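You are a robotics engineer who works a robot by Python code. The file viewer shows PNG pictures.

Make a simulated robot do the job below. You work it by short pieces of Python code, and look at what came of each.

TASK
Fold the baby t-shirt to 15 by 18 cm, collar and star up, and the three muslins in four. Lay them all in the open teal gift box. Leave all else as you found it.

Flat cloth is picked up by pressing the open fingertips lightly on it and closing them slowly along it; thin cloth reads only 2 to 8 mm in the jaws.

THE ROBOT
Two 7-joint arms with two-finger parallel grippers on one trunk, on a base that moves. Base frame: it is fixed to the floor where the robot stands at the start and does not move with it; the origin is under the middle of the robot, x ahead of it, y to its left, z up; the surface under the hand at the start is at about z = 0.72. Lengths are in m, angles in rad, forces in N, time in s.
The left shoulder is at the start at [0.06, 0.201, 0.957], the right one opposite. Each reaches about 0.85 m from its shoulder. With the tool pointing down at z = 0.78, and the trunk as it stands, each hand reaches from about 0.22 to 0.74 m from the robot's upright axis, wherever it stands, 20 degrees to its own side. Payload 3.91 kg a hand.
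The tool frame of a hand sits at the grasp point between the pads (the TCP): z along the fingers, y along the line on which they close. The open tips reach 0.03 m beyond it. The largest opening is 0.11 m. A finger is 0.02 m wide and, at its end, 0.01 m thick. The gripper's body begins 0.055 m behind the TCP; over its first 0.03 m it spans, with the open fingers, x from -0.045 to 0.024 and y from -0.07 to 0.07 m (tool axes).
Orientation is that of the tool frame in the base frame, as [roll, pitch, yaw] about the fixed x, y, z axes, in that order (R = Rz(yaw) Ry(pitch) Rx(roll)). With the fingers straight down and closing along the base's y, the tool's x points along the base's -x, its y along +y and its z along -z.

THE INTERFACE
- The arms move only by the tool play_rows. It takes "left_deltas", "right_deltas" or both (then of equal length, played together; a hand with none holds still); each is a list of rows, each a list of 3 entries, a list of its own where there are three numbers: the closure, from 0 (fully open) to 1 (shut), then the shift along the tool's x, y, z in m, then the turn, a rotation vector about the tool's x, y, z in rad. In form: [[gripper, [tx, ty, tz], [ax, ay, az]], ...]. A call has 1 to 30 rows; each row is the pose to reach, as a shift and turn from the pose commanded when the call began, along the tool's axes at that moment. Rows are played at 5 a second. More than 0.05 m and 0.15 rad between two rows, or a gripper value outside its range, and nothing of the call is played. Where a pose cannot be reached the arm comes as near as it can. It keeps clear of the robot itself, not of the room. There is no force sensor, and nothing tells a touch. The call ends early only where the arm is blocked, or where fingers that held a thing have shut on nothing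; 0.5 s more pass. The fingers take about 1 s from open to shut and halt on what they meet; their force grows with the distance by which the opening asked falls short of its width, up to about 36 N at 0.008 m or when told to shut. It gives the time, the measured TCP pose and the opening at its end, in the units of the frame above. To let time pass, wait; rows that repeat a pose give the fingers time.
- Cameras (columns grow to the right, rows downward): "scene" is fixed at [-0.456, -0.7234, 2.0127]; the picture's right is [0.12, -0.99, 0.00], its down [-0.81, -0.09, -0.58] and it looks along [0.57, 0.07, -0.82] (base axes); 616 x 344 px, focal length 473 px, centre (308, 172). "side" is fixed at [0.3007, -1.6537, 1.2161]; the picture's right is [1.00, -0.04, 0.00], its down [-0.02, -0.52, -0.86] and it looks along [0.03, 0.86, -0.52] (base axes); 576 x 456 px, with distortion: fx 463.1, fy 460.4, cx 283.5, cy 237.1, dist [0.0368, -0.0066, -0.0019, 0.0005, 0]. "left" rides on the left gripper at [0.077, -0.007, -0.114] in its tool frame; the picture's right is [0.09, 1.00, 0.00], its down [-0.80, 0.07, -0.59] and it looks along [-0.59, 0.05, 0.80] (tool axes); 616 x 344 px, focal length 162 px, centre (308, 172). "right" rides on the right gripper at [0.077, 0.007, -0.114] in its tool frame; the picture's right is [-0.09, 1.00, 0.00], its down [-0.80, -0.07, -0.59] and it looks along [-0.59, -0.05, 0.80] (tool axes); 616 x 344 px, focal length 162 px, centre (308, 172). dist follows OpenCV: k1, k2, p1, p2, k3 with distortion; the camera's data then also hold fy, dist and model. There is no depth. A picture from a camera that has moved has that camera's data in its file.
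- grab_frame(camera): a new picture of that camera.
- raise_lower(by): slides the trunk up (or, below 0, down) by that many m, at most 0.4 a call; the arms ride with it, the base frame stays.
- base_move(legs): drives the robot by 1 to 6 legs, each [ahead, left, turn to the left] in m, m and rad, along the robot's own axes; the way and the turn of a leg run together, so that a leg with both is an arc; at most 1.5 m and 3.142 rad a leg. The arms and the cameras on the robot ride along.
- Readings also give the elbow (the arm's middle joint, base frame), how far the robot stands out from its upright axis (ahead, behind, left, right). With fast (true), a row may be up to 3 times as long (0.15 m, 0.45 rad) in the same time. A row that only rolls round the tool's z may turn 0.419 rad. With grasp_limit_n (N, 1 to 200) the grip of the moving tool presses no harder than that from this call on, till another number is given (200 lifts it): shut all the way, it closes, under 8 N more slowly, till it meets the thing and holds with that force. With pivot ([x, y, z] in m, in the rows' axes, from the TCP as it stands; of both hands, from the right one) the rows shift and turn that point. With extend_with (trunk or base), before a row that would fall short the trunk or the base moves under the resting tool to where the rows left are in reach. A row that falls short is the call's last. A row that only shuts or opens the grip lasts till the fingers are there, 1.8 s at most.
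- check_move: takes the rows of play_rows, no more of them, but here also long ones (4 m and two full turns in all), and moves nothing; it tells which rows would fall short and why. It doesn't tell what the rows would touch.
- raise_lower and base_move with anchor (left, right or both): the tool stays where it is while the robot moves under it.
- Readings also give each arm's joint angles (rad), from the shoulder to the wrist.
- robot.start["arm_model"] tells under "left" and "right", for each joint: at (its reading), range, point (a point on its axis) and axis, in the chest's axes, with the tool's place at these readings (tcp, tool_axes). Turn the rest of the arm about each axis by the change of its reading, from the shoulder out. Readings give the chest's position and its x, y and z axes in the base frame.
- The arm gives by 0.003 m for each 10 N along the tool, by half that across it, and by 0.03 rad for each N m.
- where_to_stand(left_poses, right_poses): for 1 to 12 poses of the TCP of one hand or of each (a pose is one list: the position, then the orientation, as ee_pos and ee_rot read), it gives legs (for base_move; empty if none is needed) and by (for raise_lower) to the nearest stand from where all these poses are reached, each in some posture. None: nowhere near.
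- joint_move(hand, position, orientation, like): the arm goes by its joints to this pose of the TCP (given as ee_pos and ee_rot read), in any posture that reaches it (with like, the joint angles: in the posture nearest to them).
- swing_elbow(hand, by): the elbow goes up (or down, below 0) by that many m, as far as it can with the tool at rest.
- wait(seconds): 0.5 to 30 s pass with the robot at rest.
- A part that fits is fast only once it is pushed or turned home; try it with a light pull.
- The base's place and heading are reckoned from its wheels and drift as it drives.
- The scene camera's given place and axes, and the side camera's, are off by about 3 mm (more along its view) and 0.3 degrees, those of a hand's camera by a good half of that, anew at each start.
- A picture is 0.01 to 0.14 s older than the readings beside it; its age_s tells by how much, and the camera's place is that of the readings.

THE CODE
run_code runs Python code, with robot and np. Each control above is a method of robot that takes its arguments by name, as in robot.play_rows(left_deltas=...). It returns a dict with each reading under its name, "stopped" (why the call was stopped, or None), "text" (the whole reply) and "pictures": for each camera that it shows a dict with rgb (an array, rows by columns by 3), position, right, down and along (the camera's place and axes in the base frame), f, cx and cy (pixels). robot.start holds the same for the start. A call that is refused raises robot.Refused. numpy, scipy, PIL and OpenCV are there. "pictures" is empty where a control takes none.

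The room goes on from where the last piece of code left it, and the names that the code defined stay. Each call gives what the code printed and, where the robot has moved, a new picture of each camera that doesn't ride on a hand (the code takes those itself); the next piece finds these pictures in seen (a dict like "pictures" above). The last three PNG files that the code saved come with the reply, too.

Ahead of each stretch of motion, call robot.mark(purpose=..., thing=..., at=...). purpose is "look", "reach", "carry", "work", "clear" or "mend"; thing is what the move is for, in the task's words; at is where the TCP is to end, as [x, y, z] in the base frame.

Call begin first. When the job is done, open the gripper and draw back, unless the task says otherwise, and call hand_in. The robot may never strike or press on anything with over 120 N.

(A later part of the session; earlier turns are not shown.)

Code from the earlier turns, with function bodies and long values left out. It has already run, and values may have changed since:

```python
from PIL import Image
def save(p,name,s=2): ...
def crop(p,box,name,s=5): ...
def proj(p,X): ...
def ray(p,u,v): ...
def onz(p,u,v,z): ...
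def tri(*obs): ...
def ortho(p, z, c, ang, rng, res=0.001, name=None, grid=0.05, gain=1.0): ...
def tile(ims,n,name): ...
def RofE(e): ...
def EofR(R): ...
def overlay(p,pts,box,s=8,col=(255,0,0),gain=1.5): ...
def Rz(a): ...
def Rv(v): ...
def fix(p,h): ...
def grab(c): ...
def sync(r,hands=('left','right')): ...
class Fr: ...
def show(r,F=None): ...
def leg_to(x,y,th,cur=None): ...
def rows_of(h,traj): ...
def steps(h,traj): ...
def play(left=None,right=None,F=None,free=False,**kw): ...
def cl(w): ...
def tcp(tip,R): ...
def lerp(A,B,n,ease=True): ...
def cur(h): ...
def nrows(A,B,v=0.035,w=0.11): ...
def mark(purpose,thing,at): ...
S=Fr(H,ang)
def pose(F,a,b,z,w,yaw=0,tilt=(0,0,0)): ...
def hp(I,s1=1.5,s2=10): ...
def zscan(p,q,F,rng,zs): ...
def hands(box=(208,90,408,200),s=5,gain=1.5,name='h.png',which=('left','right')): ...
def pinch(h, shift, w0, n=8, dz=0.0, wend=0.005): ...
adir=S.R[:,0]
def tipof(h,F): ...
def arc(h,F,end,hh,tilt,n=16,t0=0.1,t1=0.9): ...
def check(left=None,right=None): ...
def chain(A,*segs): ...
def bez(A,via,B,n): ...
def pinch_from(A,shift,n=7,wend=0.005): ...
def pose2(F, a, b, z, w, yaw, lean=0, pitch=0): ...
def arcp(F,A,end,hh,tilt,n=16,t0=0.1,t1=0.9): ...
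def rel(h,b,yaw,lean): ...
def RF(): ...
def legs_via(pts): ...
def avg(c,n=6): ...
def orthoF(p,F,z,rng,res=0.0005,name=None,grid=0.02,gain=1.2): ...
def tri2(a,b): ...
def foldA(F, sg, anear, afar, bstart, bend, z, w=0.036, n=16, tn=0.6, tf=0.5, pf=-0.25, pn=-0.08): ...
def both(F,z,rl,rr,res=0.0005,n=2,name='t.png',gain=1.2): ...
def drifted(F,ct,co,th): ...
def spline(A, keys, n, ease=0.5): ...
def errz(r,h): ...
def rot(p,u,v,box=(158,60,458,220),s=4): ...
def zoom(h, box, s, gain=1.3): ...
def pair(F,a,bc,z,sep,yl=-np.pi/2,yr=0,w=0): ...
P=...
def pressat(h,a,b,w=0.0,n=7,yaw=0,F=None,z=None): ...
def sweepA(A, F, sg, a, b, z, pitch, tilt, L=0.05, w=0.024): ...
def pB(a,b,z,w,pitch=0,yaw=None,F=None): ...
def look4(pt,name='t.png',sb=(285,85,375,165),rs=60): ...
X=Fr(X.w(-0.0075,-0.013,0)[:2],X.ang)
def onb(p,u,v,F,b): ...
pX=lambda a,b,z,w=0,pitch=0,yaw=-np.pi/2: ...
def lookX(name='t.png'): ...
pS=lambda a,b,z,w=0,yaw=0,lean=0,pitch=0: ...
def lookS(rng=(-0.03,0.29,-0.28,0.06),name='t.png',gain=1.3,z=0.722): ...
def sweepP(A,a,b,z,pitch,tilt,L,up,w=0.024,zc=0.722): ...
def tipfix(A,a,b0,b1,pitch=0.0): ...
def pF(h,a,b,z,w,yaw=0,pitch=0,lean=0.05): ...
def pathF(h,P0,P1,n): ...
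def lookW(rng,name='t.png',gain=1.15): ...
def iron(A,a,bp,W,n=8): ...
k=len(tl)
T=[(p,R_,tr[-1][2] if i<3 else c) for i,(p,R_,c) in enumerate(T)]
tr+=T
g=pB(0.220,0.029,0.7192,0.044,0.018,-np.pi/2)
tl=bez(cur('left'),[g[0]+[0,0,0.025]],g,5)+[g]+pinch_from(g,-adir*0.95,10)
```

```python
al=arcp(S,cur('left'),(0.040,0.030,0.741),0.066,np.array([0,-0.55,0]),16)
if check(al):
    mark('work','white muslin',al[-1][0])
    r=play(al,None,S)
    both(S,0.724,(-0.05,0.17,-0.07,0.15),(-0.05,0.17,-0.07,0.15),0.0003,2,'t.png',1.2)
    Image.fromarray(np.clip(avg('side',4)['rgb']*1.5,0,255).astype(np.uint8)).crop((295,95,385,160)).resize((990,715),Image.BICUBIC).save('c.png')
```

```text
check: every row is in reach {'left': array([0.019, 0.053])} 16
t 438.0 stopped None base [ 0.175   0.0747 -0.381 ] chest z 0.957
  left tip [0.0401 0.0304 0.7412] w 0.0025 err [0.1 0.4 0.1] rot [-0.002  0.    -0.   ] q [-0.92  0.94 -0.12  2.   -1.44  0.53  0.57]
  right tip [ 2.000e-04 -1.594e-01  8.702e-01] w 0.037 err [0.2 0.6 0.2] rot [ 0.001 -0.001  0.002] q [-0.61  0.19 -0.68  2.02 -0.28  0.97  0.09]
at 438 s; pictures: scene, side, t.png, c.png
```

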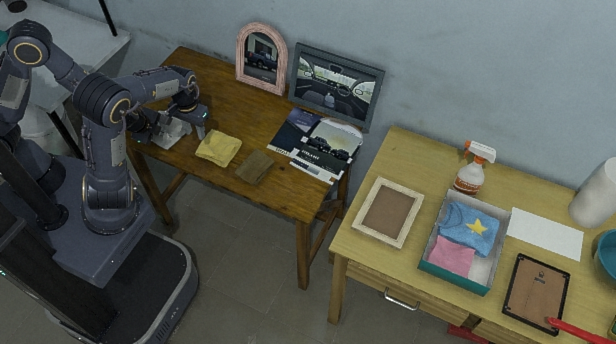

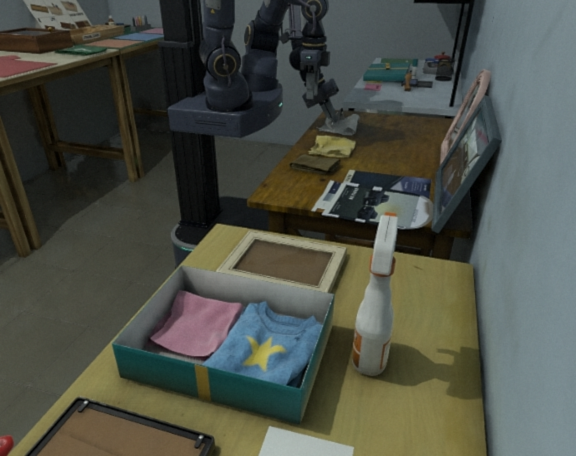

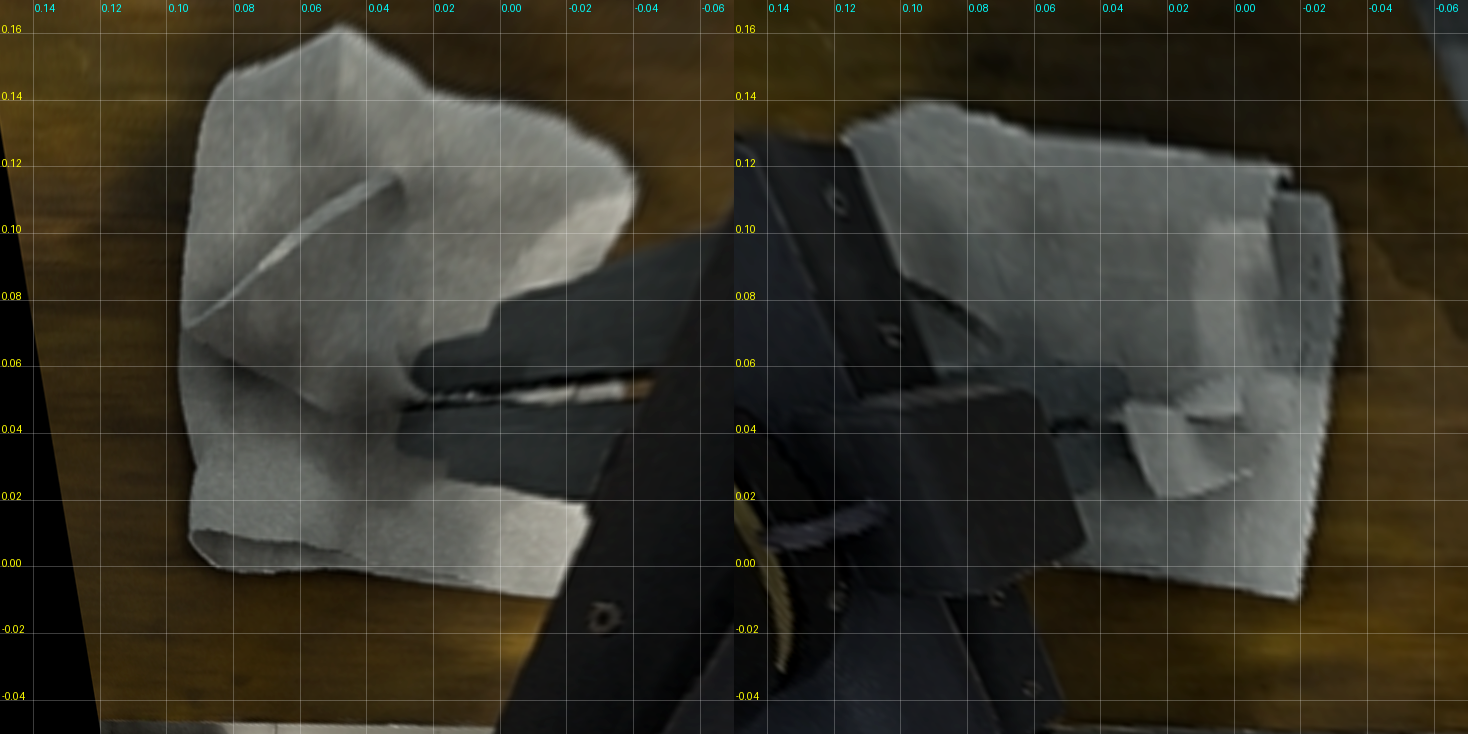

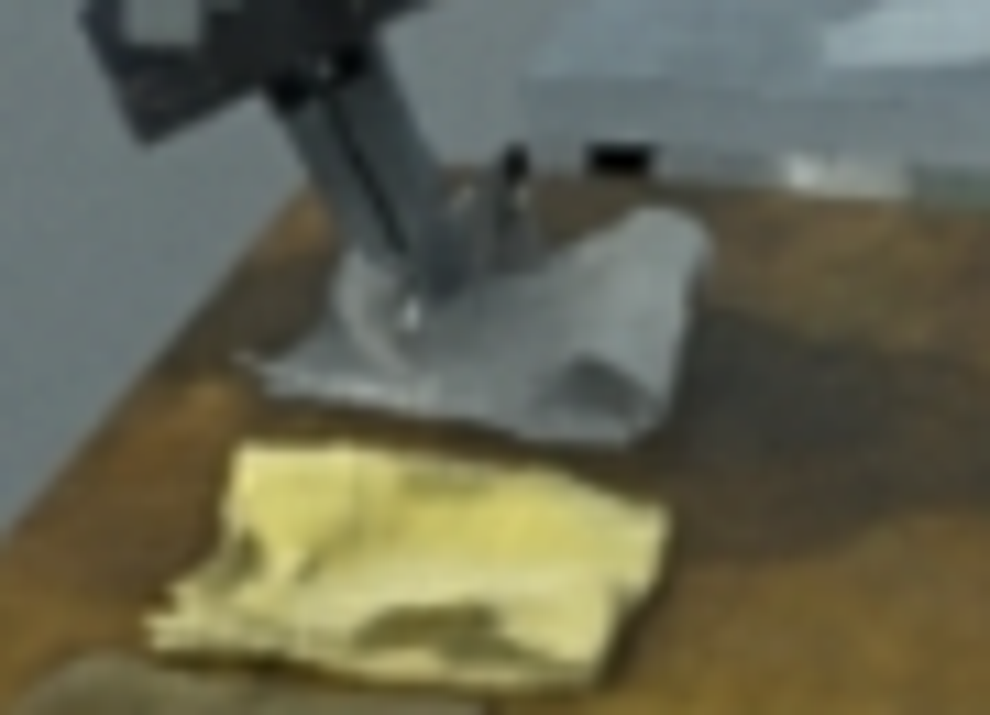

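```python
y=-np.pi/2; b=0.030; a0=0.030
tl=chain(cur('left'),(pB(a0,b,0.738,0.0,-0.55,y),2),(pB(a0+0.001,b,0.738,0.014,-0.44,y),2,False),(pB(a0-0.001,b,0.735,0.026,-0.24,y),2,False),(pB(a0-0.019,b,0.731,0.026,-0.03,y),3,False),(pB(a0-0.033,b,0.729,0.026,0.0,y),2,False),(pB(a0-0.033,b,0.7210,0.026,0.0,y),2))
tl+=[tl[-1]]*2
tl+=chain(tl[-1],(pB(a0-0.033,b,0.75,0.026,0,y),2),(pB(0.055,0.06,0.805,0.05,0,y),5))
if check(tl):
    mark('work','white muslin',S.w(0.0,b,0.752))
    r=play(tl,None,S)
    both(S,0.724,(-0.05,0.17,-0.07,0.15),(-0.05,0.17,-0.07,0.15),0.0003,2,'t.png',1.2)
    Image.fromarray(np.clip(avg('side',4)['rgb']*1.5,0,255).astype(np.uint8)).crop((295,95,385,160)).resize((990,715),Image.BICUBIC).save('c.png')
```

```text
check: every row is in reach {'left': array([0.022, 0.1  ])} 22
t 443.4 stopped None base [ 0.175   0.0747 -0.381 ] chest z 0.957
  left tip [0.055  0.0607 0.8048] w 0.0503 err [ 0.   0.7 -0.2] rot [0.001 0.001 0.002] q [-0.35  0.83  0.37  1.65 -0.66  1.03 -0.49]
  right tip [ 2.000e-04 -1.591e-01  8.703e-01] w 0.037 err [0.2 0.9 0.3] rot [ 0.    -0.     0.002] q [-0.61  0.19 -0.68  2.02 -0.28  0.97  0.1 ]
at 443 s; pictures: scene, side, t.png, c.png
```

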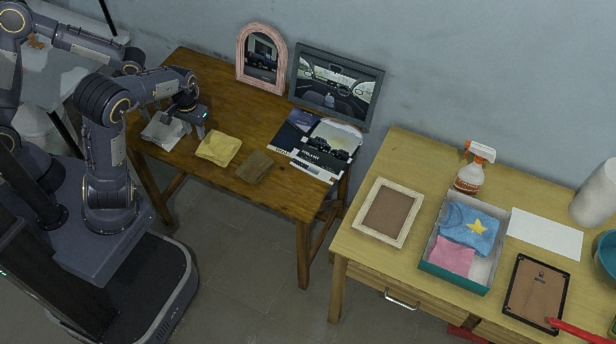

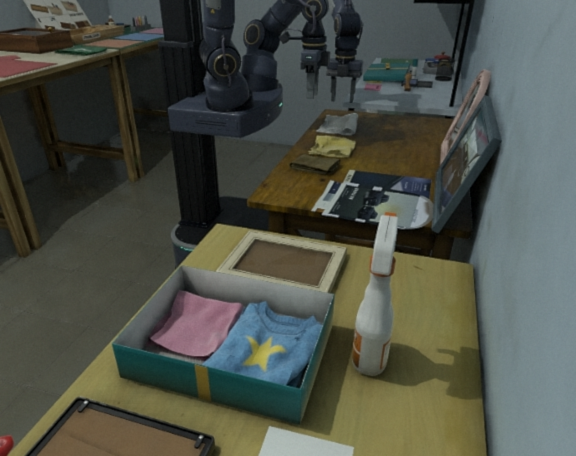

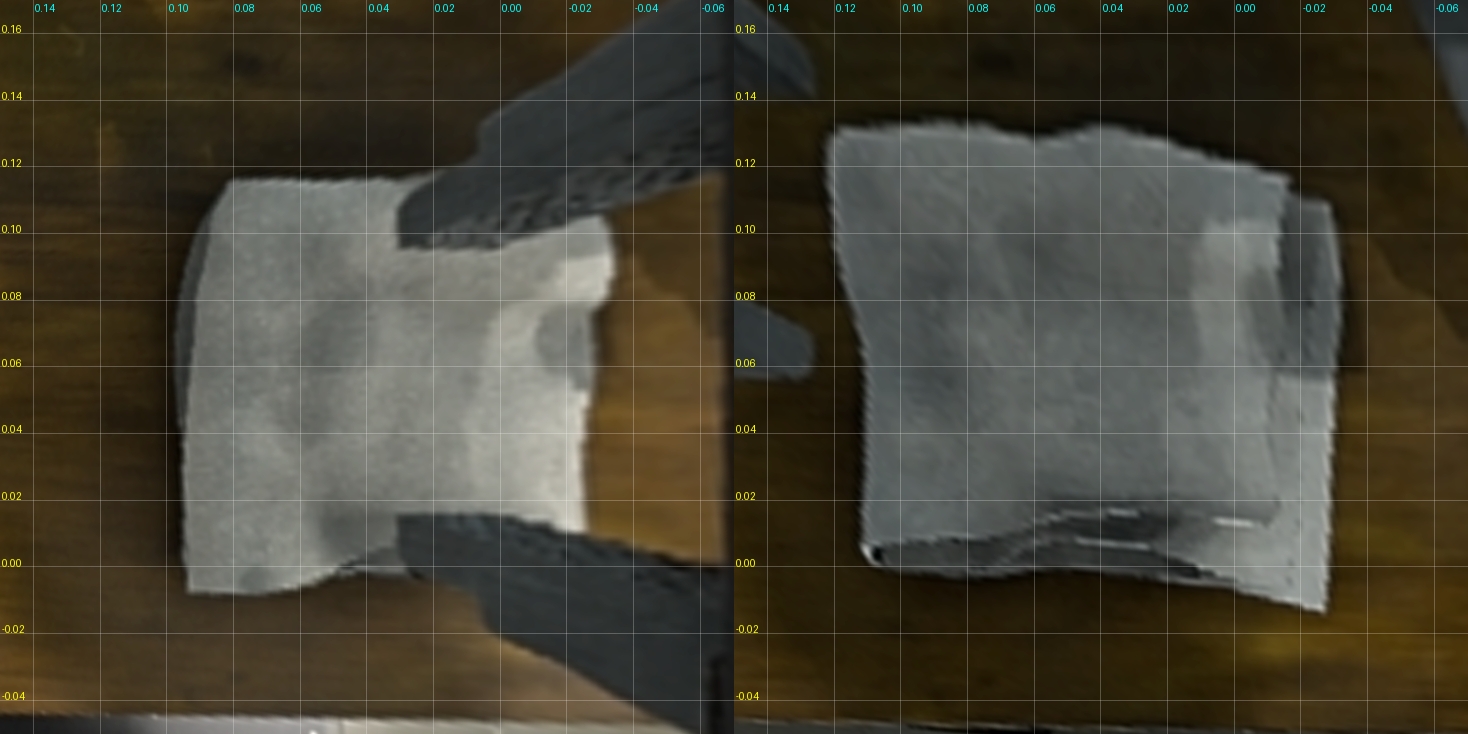

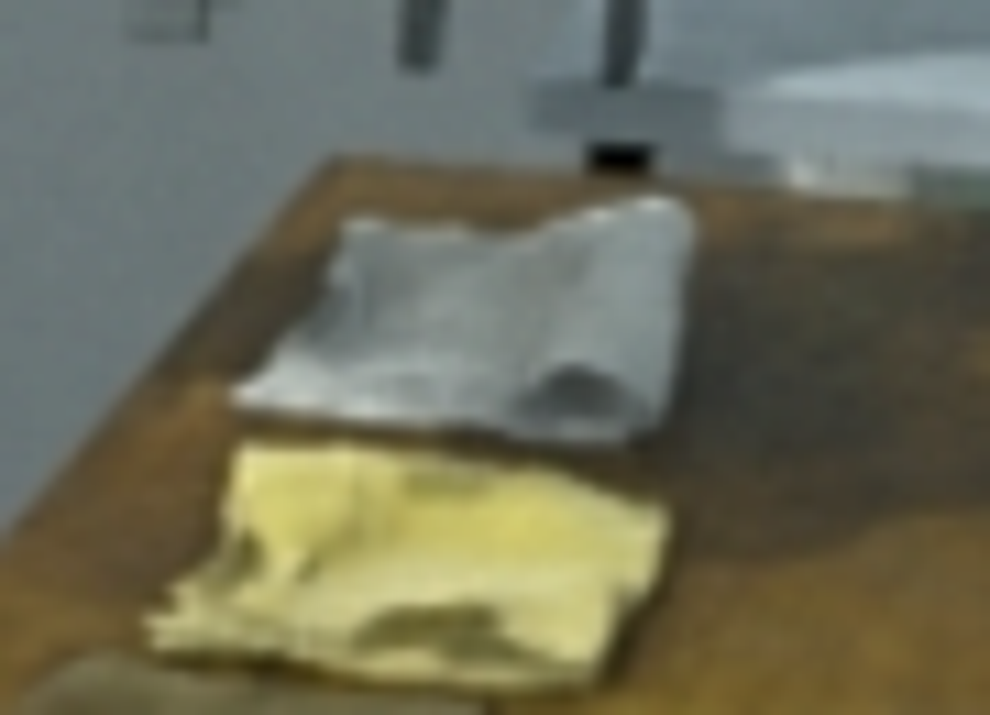

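```python
mark('work','white muslin',S.w(0.066,0.079,0.752))
A=cur('left'); w=0.06
g=pB(0.066,0.079,0.768,w,0,y); d=pB(0.067,0.079,0.7205,w,0,y)
L=lerp(A,g,4)+lerp(g,d,5)+[d]*3
g2=pB(0.066,-0.002,0.757,w,0,y); d2=pB(0.068,-0.002,0.7205,w,0,y)
L+=bez(d,[d[0]+[0,0,0.06],g2[0]+[0,0,0.02]],g2,7)+lerp(g2,d2,3)+[d2]*3
L+=bez(d2,[d2[0]+[0,0,0.055]],pB(0.105,0.035,0.765,0.034,0.025,y),6)
def pR(a,b,z,w,pitch=0,F=None): return pose2(F or S,a,b,z,w,np.pi/2,0,pitch)
R=lerp(cur('right'),pR(0.125,-0.18,0.772,0.034,0.025),22)
if check(L,R):
    r=play(L,R,S)
    both(S,0.726,(-0.04,0.16,-0.06,0.14),(-0.03,0.17,-0.28,-0.08),0.00025,2,'t.png',1.2)
    Image.fromarray(np.clip(avg('side',4)['rgb']*1.5,0,255).astype(np.uint8)).crop((295,100,385,165)).resize((990,715),Image.BICUBIC).save('c.png')
```

```text
check: every row is in reach {'left': array([0.022, 0.005]), 'right': array([0.009, 0.092])} 31
t 450.6 stopped None base [ 0.175   0.0747 -0.381 ] chest z 0.957
  left tip [0.1047 0.0364 0.7641] w 0.0345 err [-0.3  1.3 -0.9] rot [ 0.003 -0.001 -0.   ] q [-0.34  1.03  0.35  1.41 -0.68  1.07 -0.57]
  right tip [ 0.1249 -0.1794  0.7721] w 0.034 err [-0.   0.6  0.1] rot [ 0.001  0.002 -0.004] q [-0.07  0.65 -0.26  1.62 -0.25  0.87 -1.55]
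at 451 s; pictures: scene, side, t.png, c.png
```

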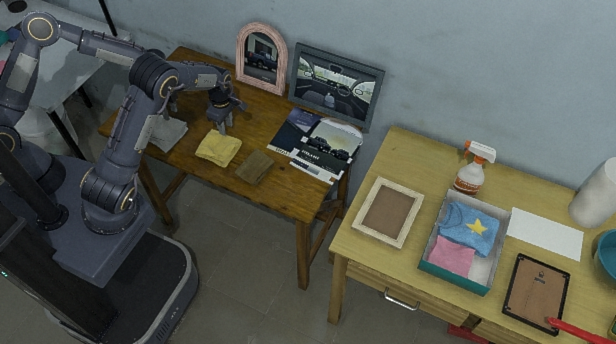

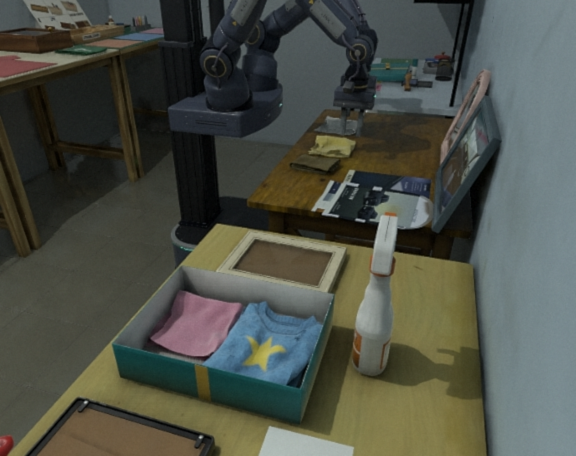

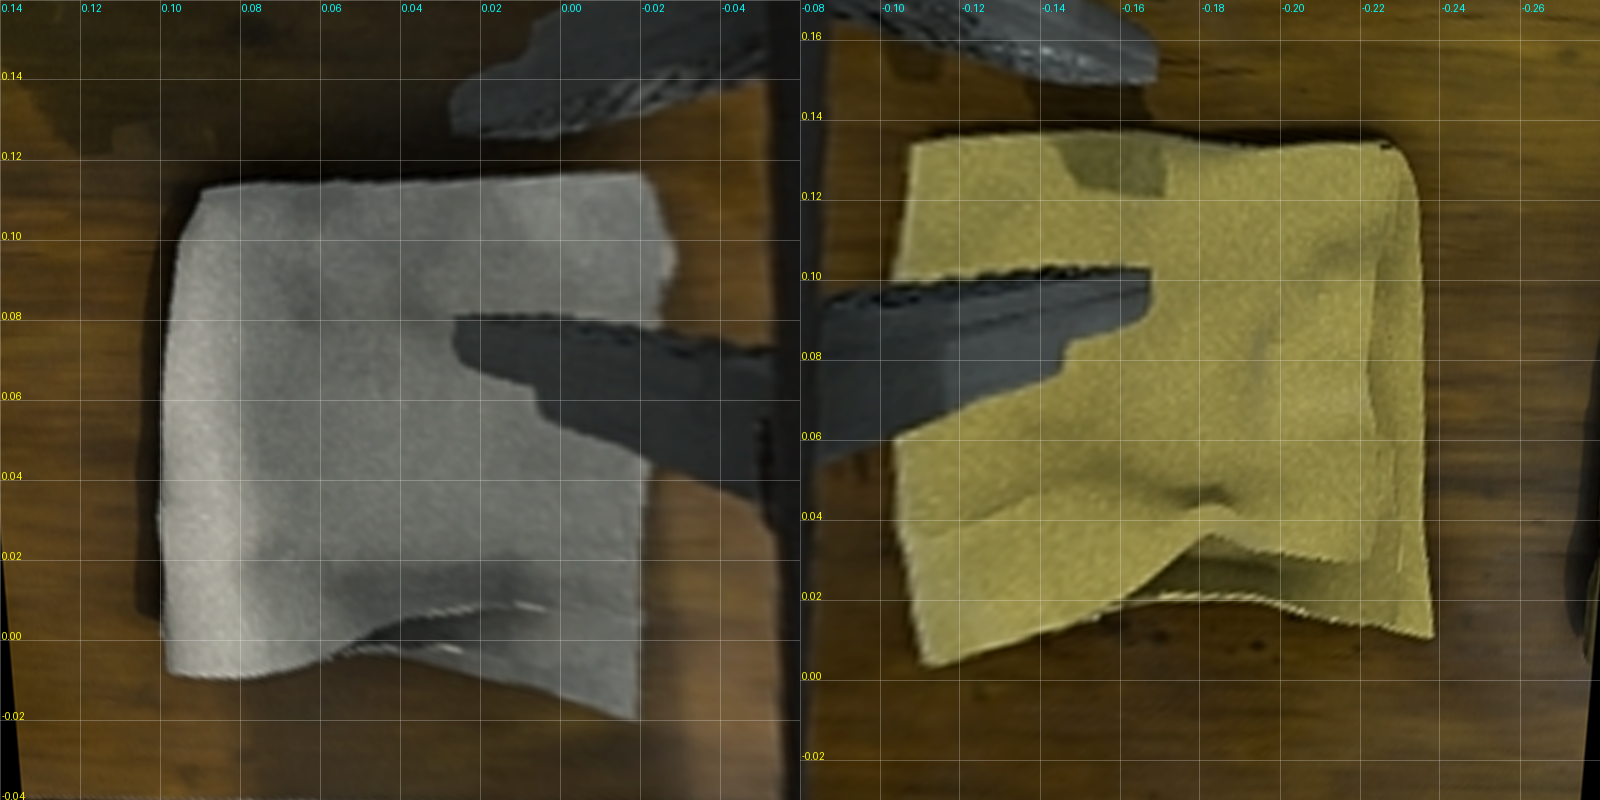

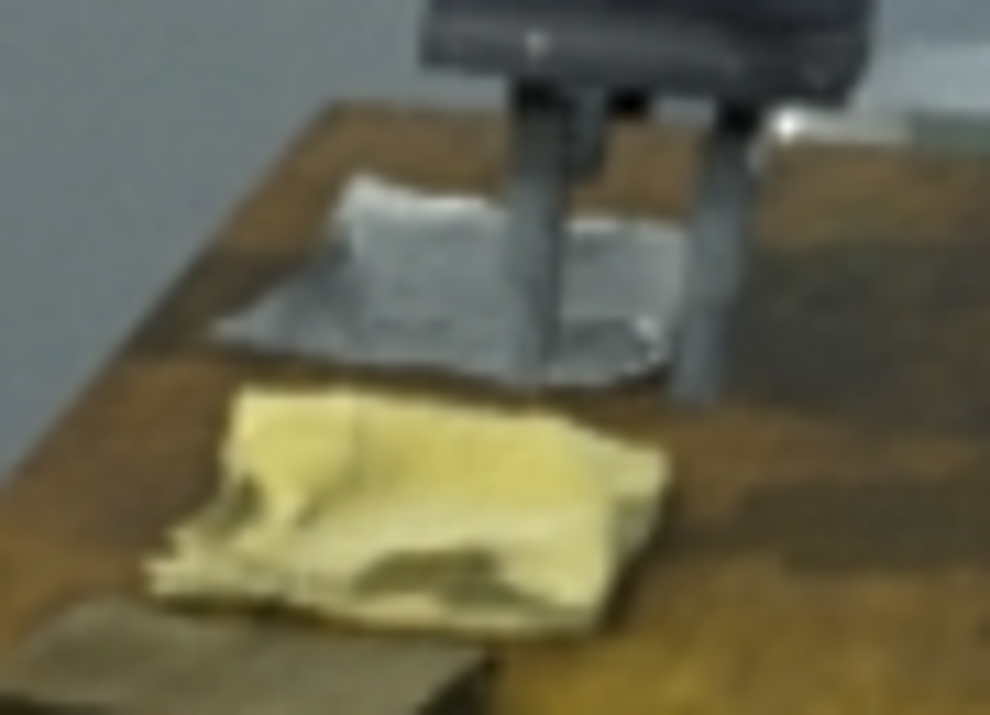

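```python
mark('reach','yellow and white muslin',S.w(0.11,-0.175,0.75))
dl=pB(0.104,0.034,0.7195,0.033,0.033,y); dr=pR(0.124,-0.176,0.7195,0.033,0.033)
L=bez(cur('left'),[dl[0]+[0,0,0.025]],dl,5)+[dl]+pinch_from(dl,-adir*0.95,8,wend=0.006)
R=bez(cur('right'),[dr[0]+[0,0,0.025]],dr,5)+[dr]+pinch_from(dr,-adir*0.95,8,wend=0.006)
if check(L,R):
    r=play(L,R,S)
    both(S,0.726,(-0.04,0.16,-0.06,0.14),(-0.03,0.17,-0.28,-0.08),0.00025,2,'t.png',1.2)
    Image.fromarray(np.clip(avg('side',4)['rgb']*1.5,0,255).astype(np.uint8)).crop((295,100,385,165)).resize((990,715),Image.BICUBIC).save('c.png')
```

```text
check: every row is in reach {'left': array([0.012, 0.002]), 'right': array([0.013, 0.002])} 15
t 454.5 stopped None base [ 0.175   0.0747 -0.381 ] chest z 0.957
  left tip [0.0932 0.0346 0.7224] w 0.0063 err [1.9 0.7 2.9] rot [-0.005 -0.004  0.004] q [-0.34  1.09  0.32  1.46 -0.71  0.96 -0.52]
  right tip [ 0.1128 -0.1754  0.7221] w 0.006 err [1.6 0.6 2.6] rot [-0.001 -0.001 -0.004] q [-0.05  0.74 -0.29  1.68 -0.24  0.73 -1.55]
at 455 s; pictures: scene, side, t.png, c.png
```

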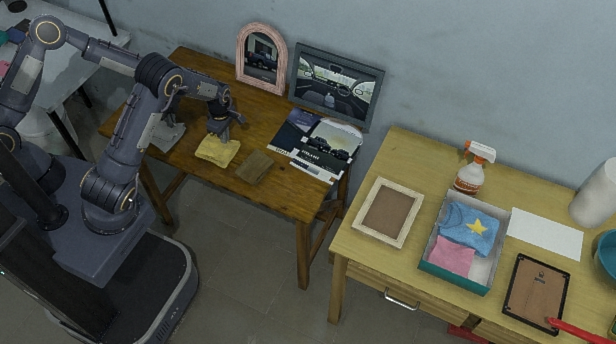

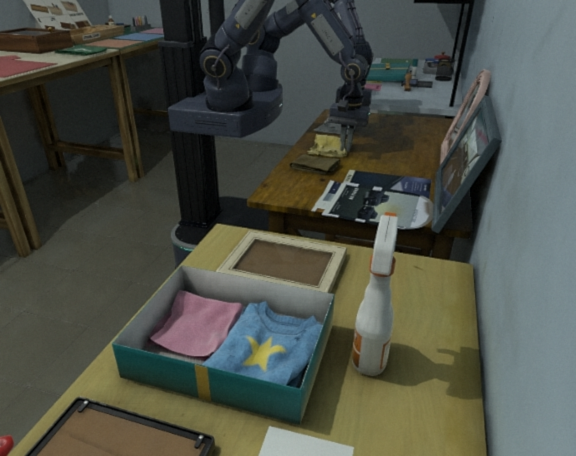

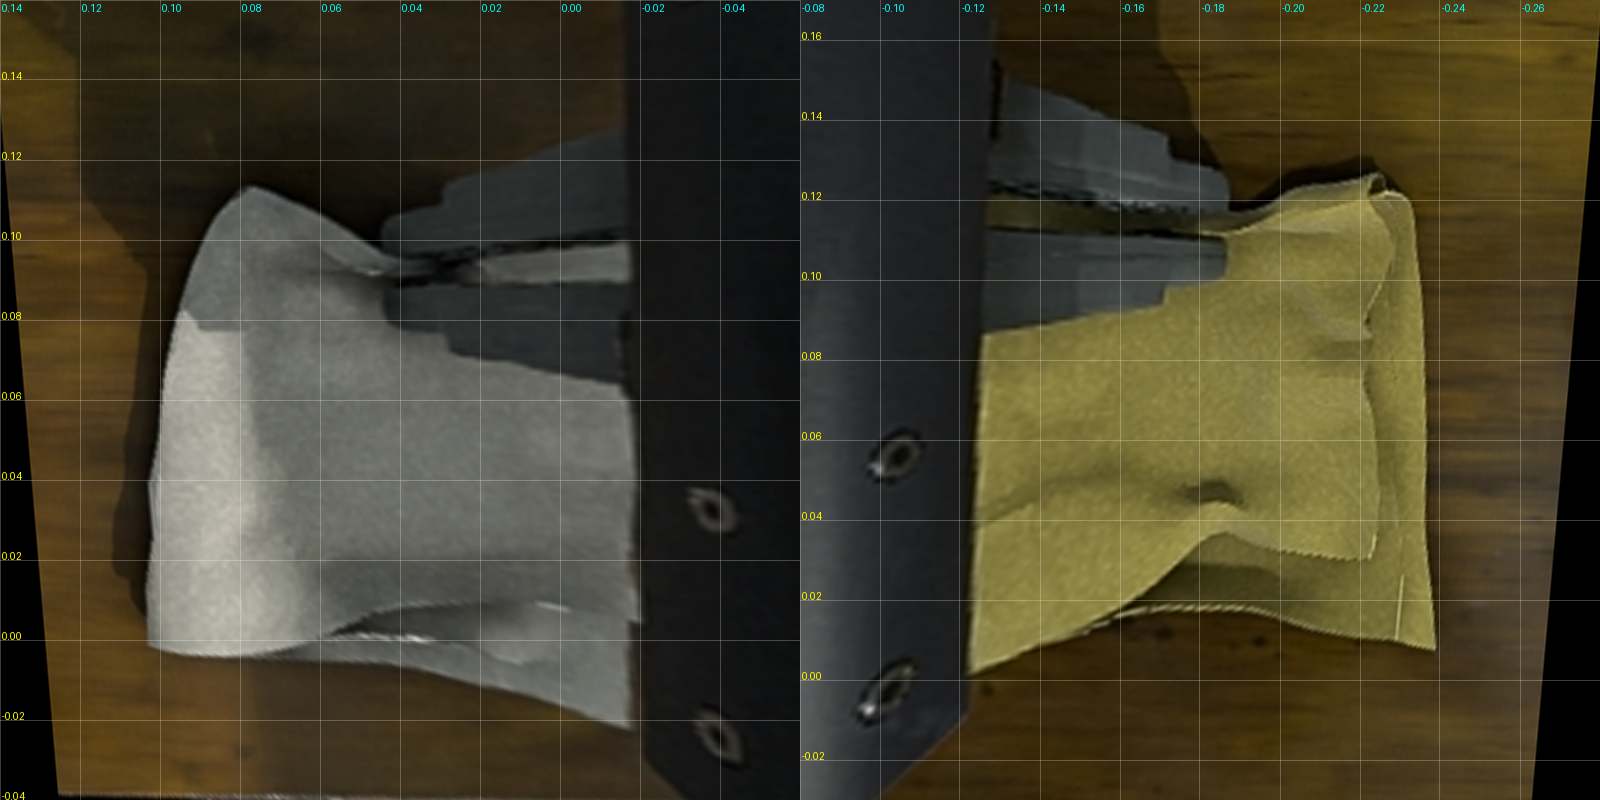

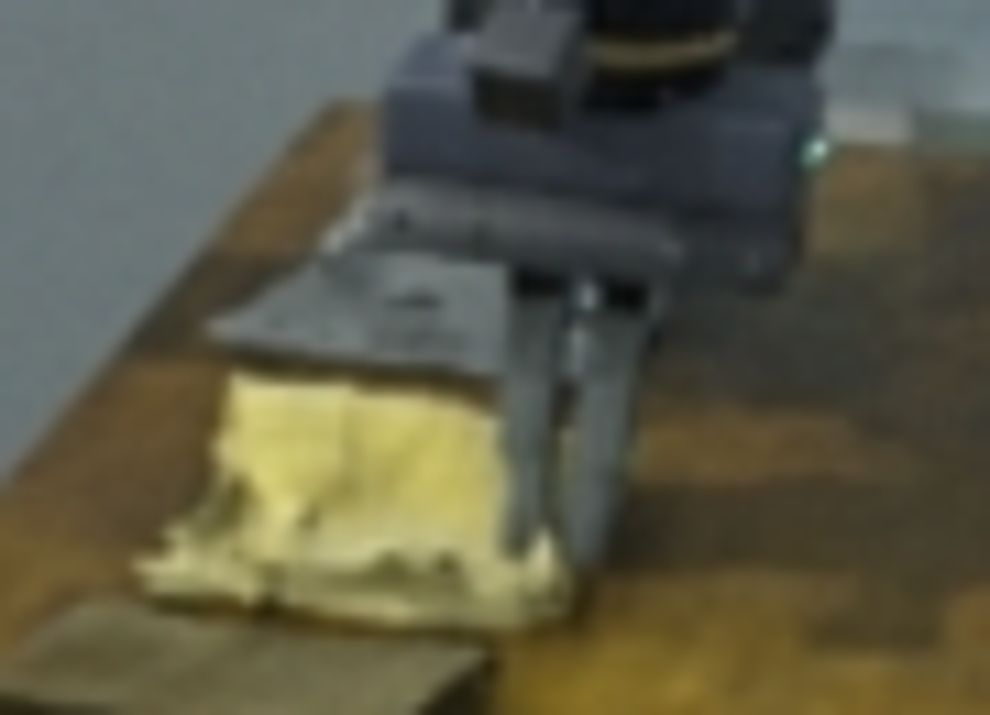

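```python
mark('carry','yellow and white muslin',S.w(0.015,-0.08,0.945))
A=cur('left'); B=cur('right')
L=spline(A,[pB(0.08,0.035,0.765,0,0.01,y),pB(0.045,0.04,0.825,0,0,y),pB(0.02,0.09,0.885,0,0,y),pB(0.015,0.14,0.915,0,0,y)],15)
R=spline(B,[pR(0.10,-0.175,0.765,0,0.01),pR(0.062,-0.17,0.825,0),pR(0.027,-0.125,0.885,0),pR(0.015,-0.08,0.915,0)],15)
if check(L,R):
    r=play(L,R,S)
    ps=avg('side',5); pc=avg('scene',5); P['left']=avg('left',3); P['right']=avg('right',3)
    i1=Image.fromarray(np.clip(ps['rgb']*1.5,0,255).astype(np.uint8)).crop((270,30,380,140)).resize((770,770),Image.BICUBIC)
    i0=Image.fromarray(np.clip(pc['rgb']*1.3,0,255).astype(np.uint8)).crop((90,50,230,190)).resize((770,770),Image.BICUBIC)
    tile([i1,i0,overlay(P['left'],[],(218,20,398,200),4,gain=1.3).rotate(180),overlay(P['right'],[],(218,20,398,200),4,gain=1.3).rotate(180)],2,'t.png')
```

```text
check: every row is in reach {'left': array([0.023, 0.007]), 'right': array([0.022, 0.007])} 15
t 458.2 stopped None base [ 0.1749  0.0747 -0.381 ] chest z 0.957
  left tip [0.0146 0.1411 0.9143] w 0.0025 err [-0.3  1.  -0.7] rot [0.003 0.003 0.002] q [-0.24  0.44  0.45  1.78 -0.49  1.23 -0.67]
  right tip [ 0.0152 -0.0787  0.9152] w 0.0025 err [0.2 1.2 0.2] rot [ 0.004 -0.    -0.004] q [-0.44  0.2  -0.2   1.9  -0.33  1.15 -1.17]
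at 459 s; pictures: scene, side, t.png
```

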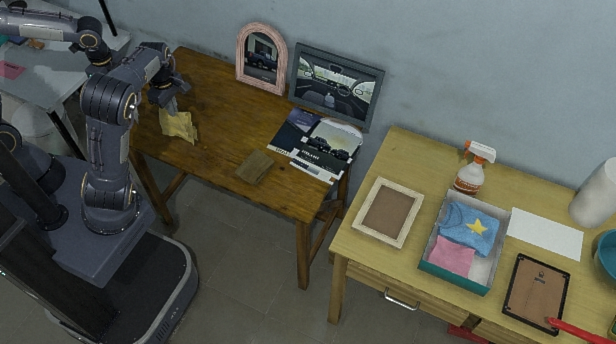

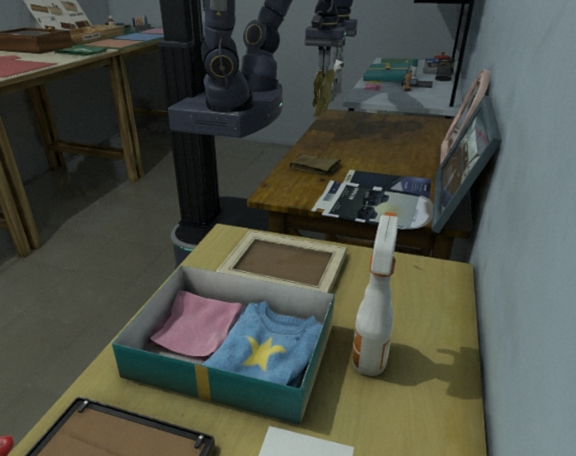

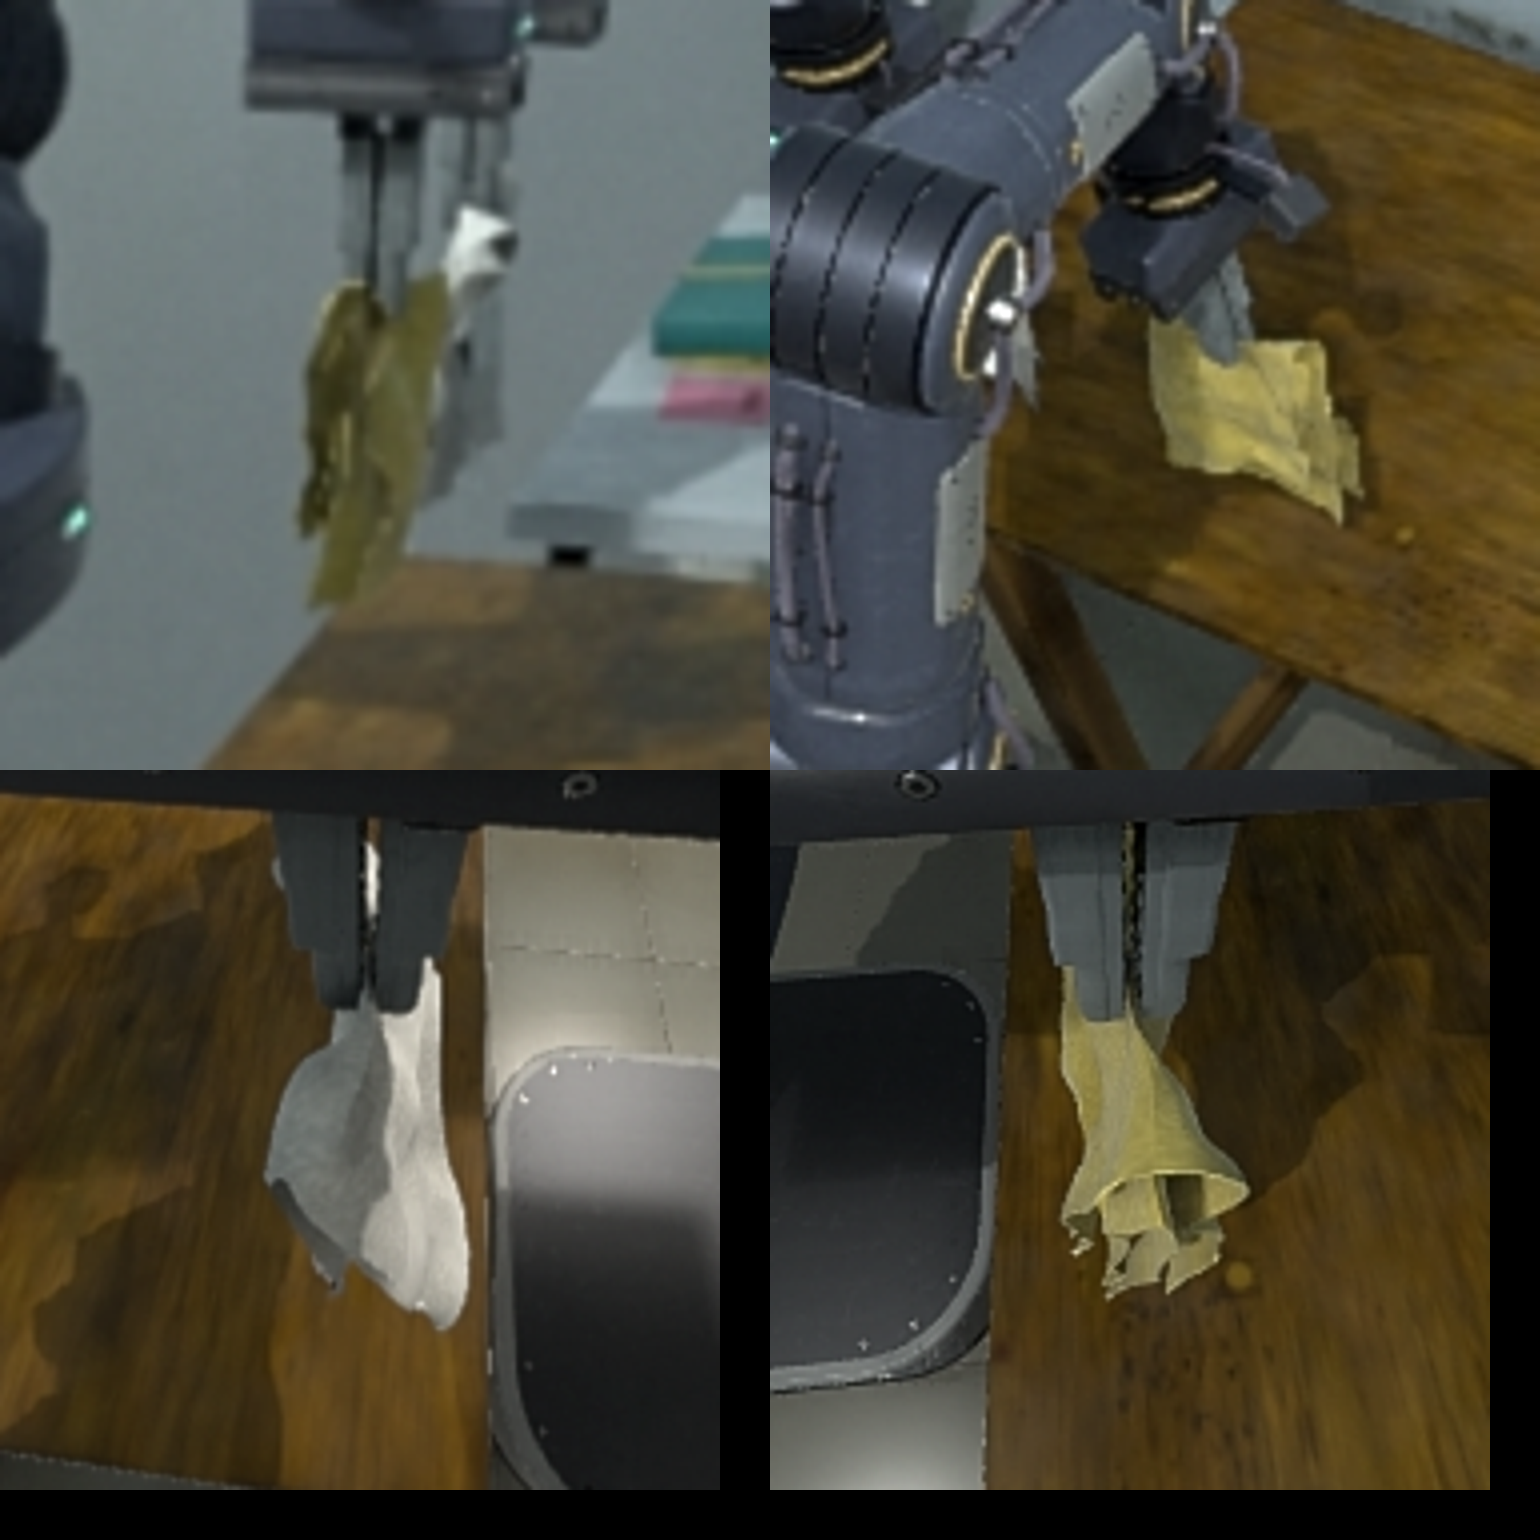

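```python
mark('carry','yellow and white muslin',X.w(-0.16,-0.025,0.945))
legs=legs_via([(S.w(-0.41,-0.2,0),S.ang),(X.w(-0.54,0.14,0),X.ang)]); print(legs)
r=robot.base_move(legs=legs); sync(r); show(r,X)
both(X,0.758,(-0.25,0.2,-0.2,0.2),(-0.25,0.2,-0.2,0.2),res=0.0005,name='t.png')
crop(avg('side',3),(60,120,460,430),'c.png',s=3)
```

```text
[[-0.0394812769119476, -0.2992363755845917, 0.0005182230652358566], [-0.0368376942452768, -0.6874185269947554, -0.006981317007976884]]
t 464.9 stopped None base [-0.2665 -0.8193 -0.396 ] chest z 0.957
  left tip [-0.1527  0.1752  0.9142] w 0.0025 err [0. 0. 0.] rot [0. 0. 0.] q [-0.23  0.44  0.45  1.79 -0.49  1.22 -0.67]
  right tip [-0.1537 -0.0448  0.9152] w 0.0025 err [0. 0. 0.] rot [0. 0. 0.] q [-0.44  0.2  -0.2   1.9  -0.33  1.15 -1.17]
at 465 s; pictures: scene, side, t.png, c.png
```

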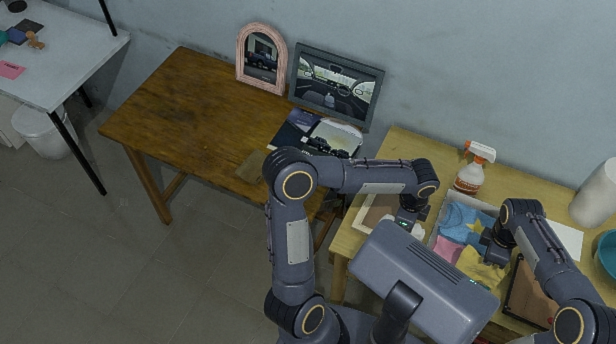

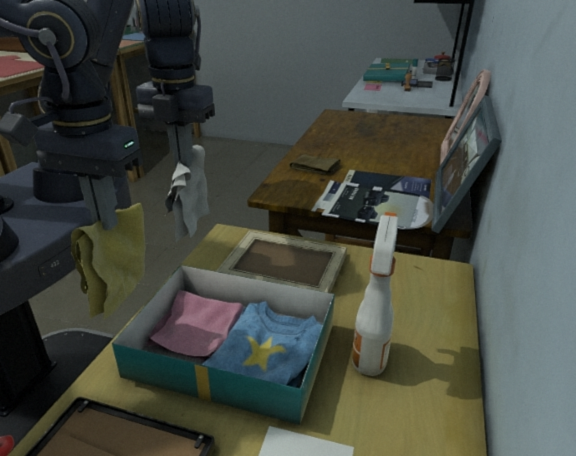

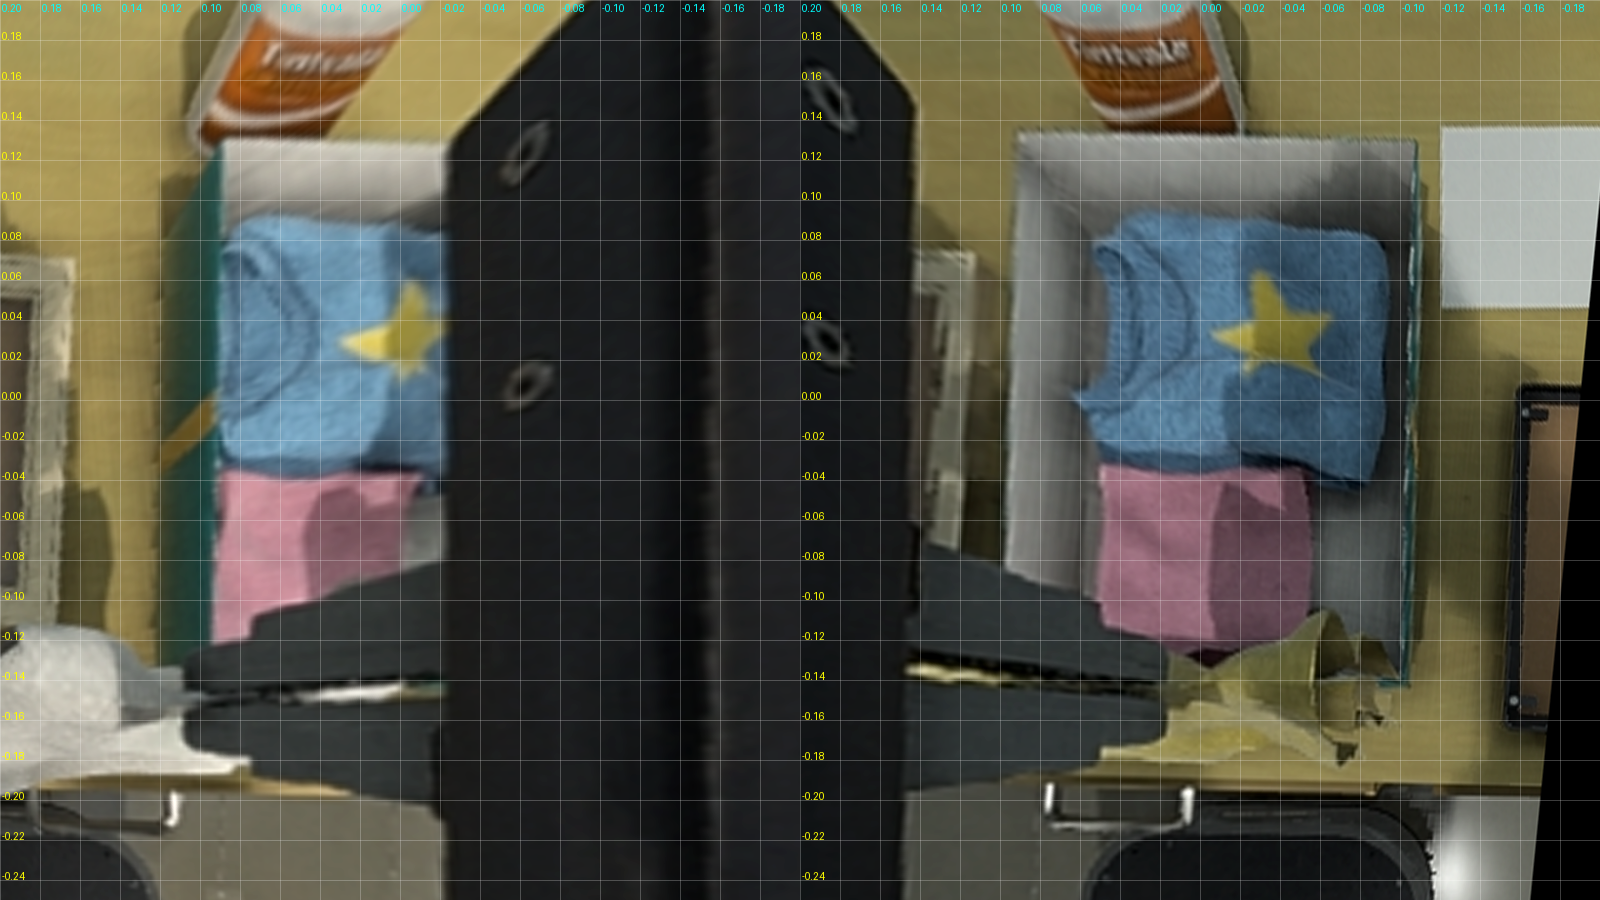

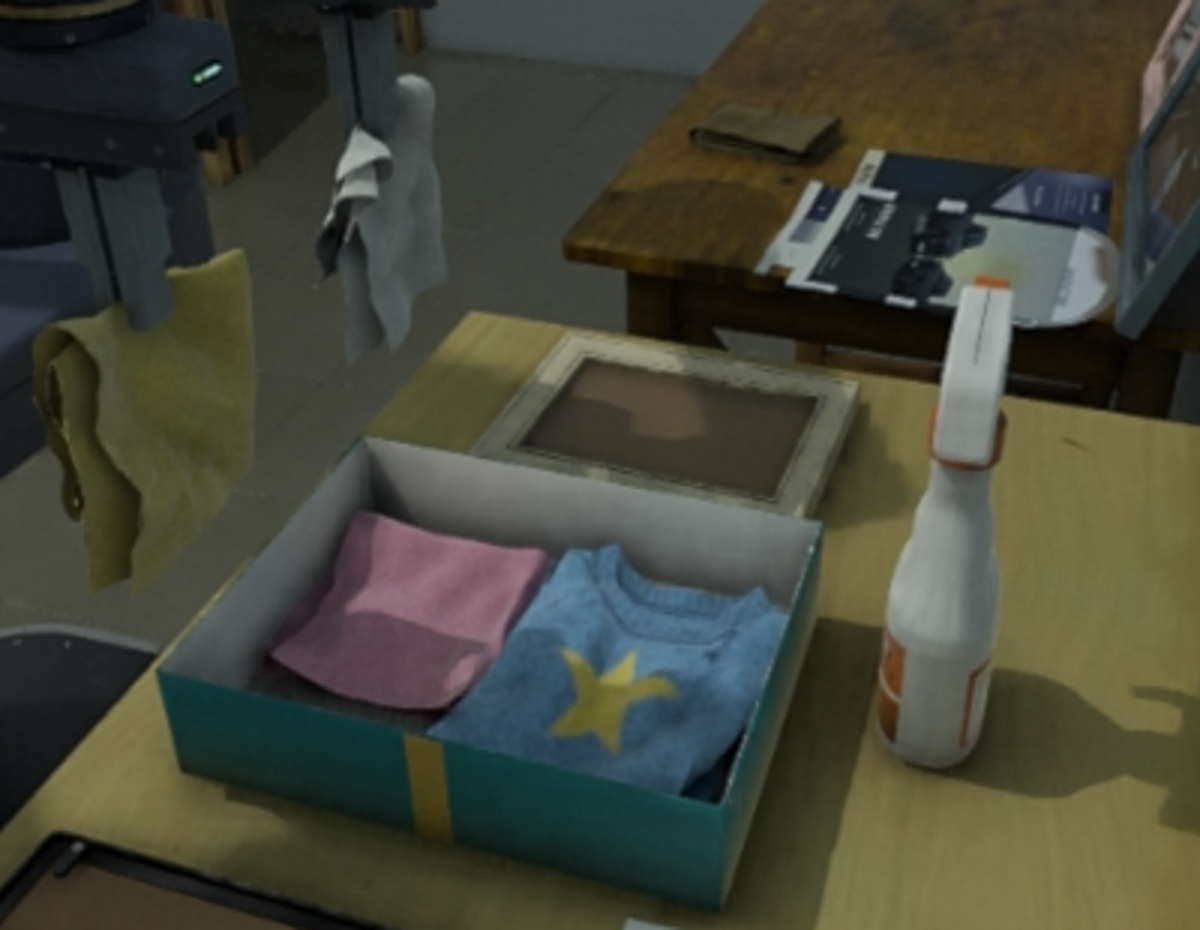

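```python
X=Fr(X.w(-0.005,-0.006,0)[:2],X.ang-0.02)
print(tipof('left',X),tipof('right',X))
pXR=lambda a,b,z,w=0,pitch=0,dy=0: pose2(X,a,b,z,w,np.pi/2+dy,0,pitch)
pX=lambda a,b,z,w=0,pitch=0,dy=0: pose2(X,a,b,z,w,-np.pi/2+dy,0,pitch)
mark('carry','yellow muslin',X.w(-0.028,-0.023,0.74))
B=cur('right'); b=-0.023
K=[pXR(-0.168,-0.03,0.885),pXR(-0.165,b,0.845),pXR(-0.125,b,0.825),pXR(-0.085,b,0.79),pXR(-0.06,b,0.757)]
R=spline(B,K,16)
if check(None,R): r=play(None,R,F=X)
lookX()
```

```text
[-0.15133534  0.17823534  0.91420024] [-0.14785247 -0.04177192  0.91520004]
check: every row is in reach {'right': array([0.019, 0.004])} 16
t 468.9 stopped None base [-0.2666 -0.8194 -0.396 ] chest z 0.957
  left tip [-0.1513  0.1776  0.9143] w 0.0025 err [ 0.1 -0.6  0.1] rot [0. 0. 0.] q [-0.24  0.44  0.45  1.79 -0.49  1.22 -0.67]
  right tip [-0.06   -0.0236  0.7572] w 0.0025 err [ 0.1 -0.6  0.2] rot [0.001 0.003 0.001] q [-0.26  0.7  -0.18  1.76 -0.33  0.76 -1.19]
at 469 s; pictures: scene, side, t.png
```

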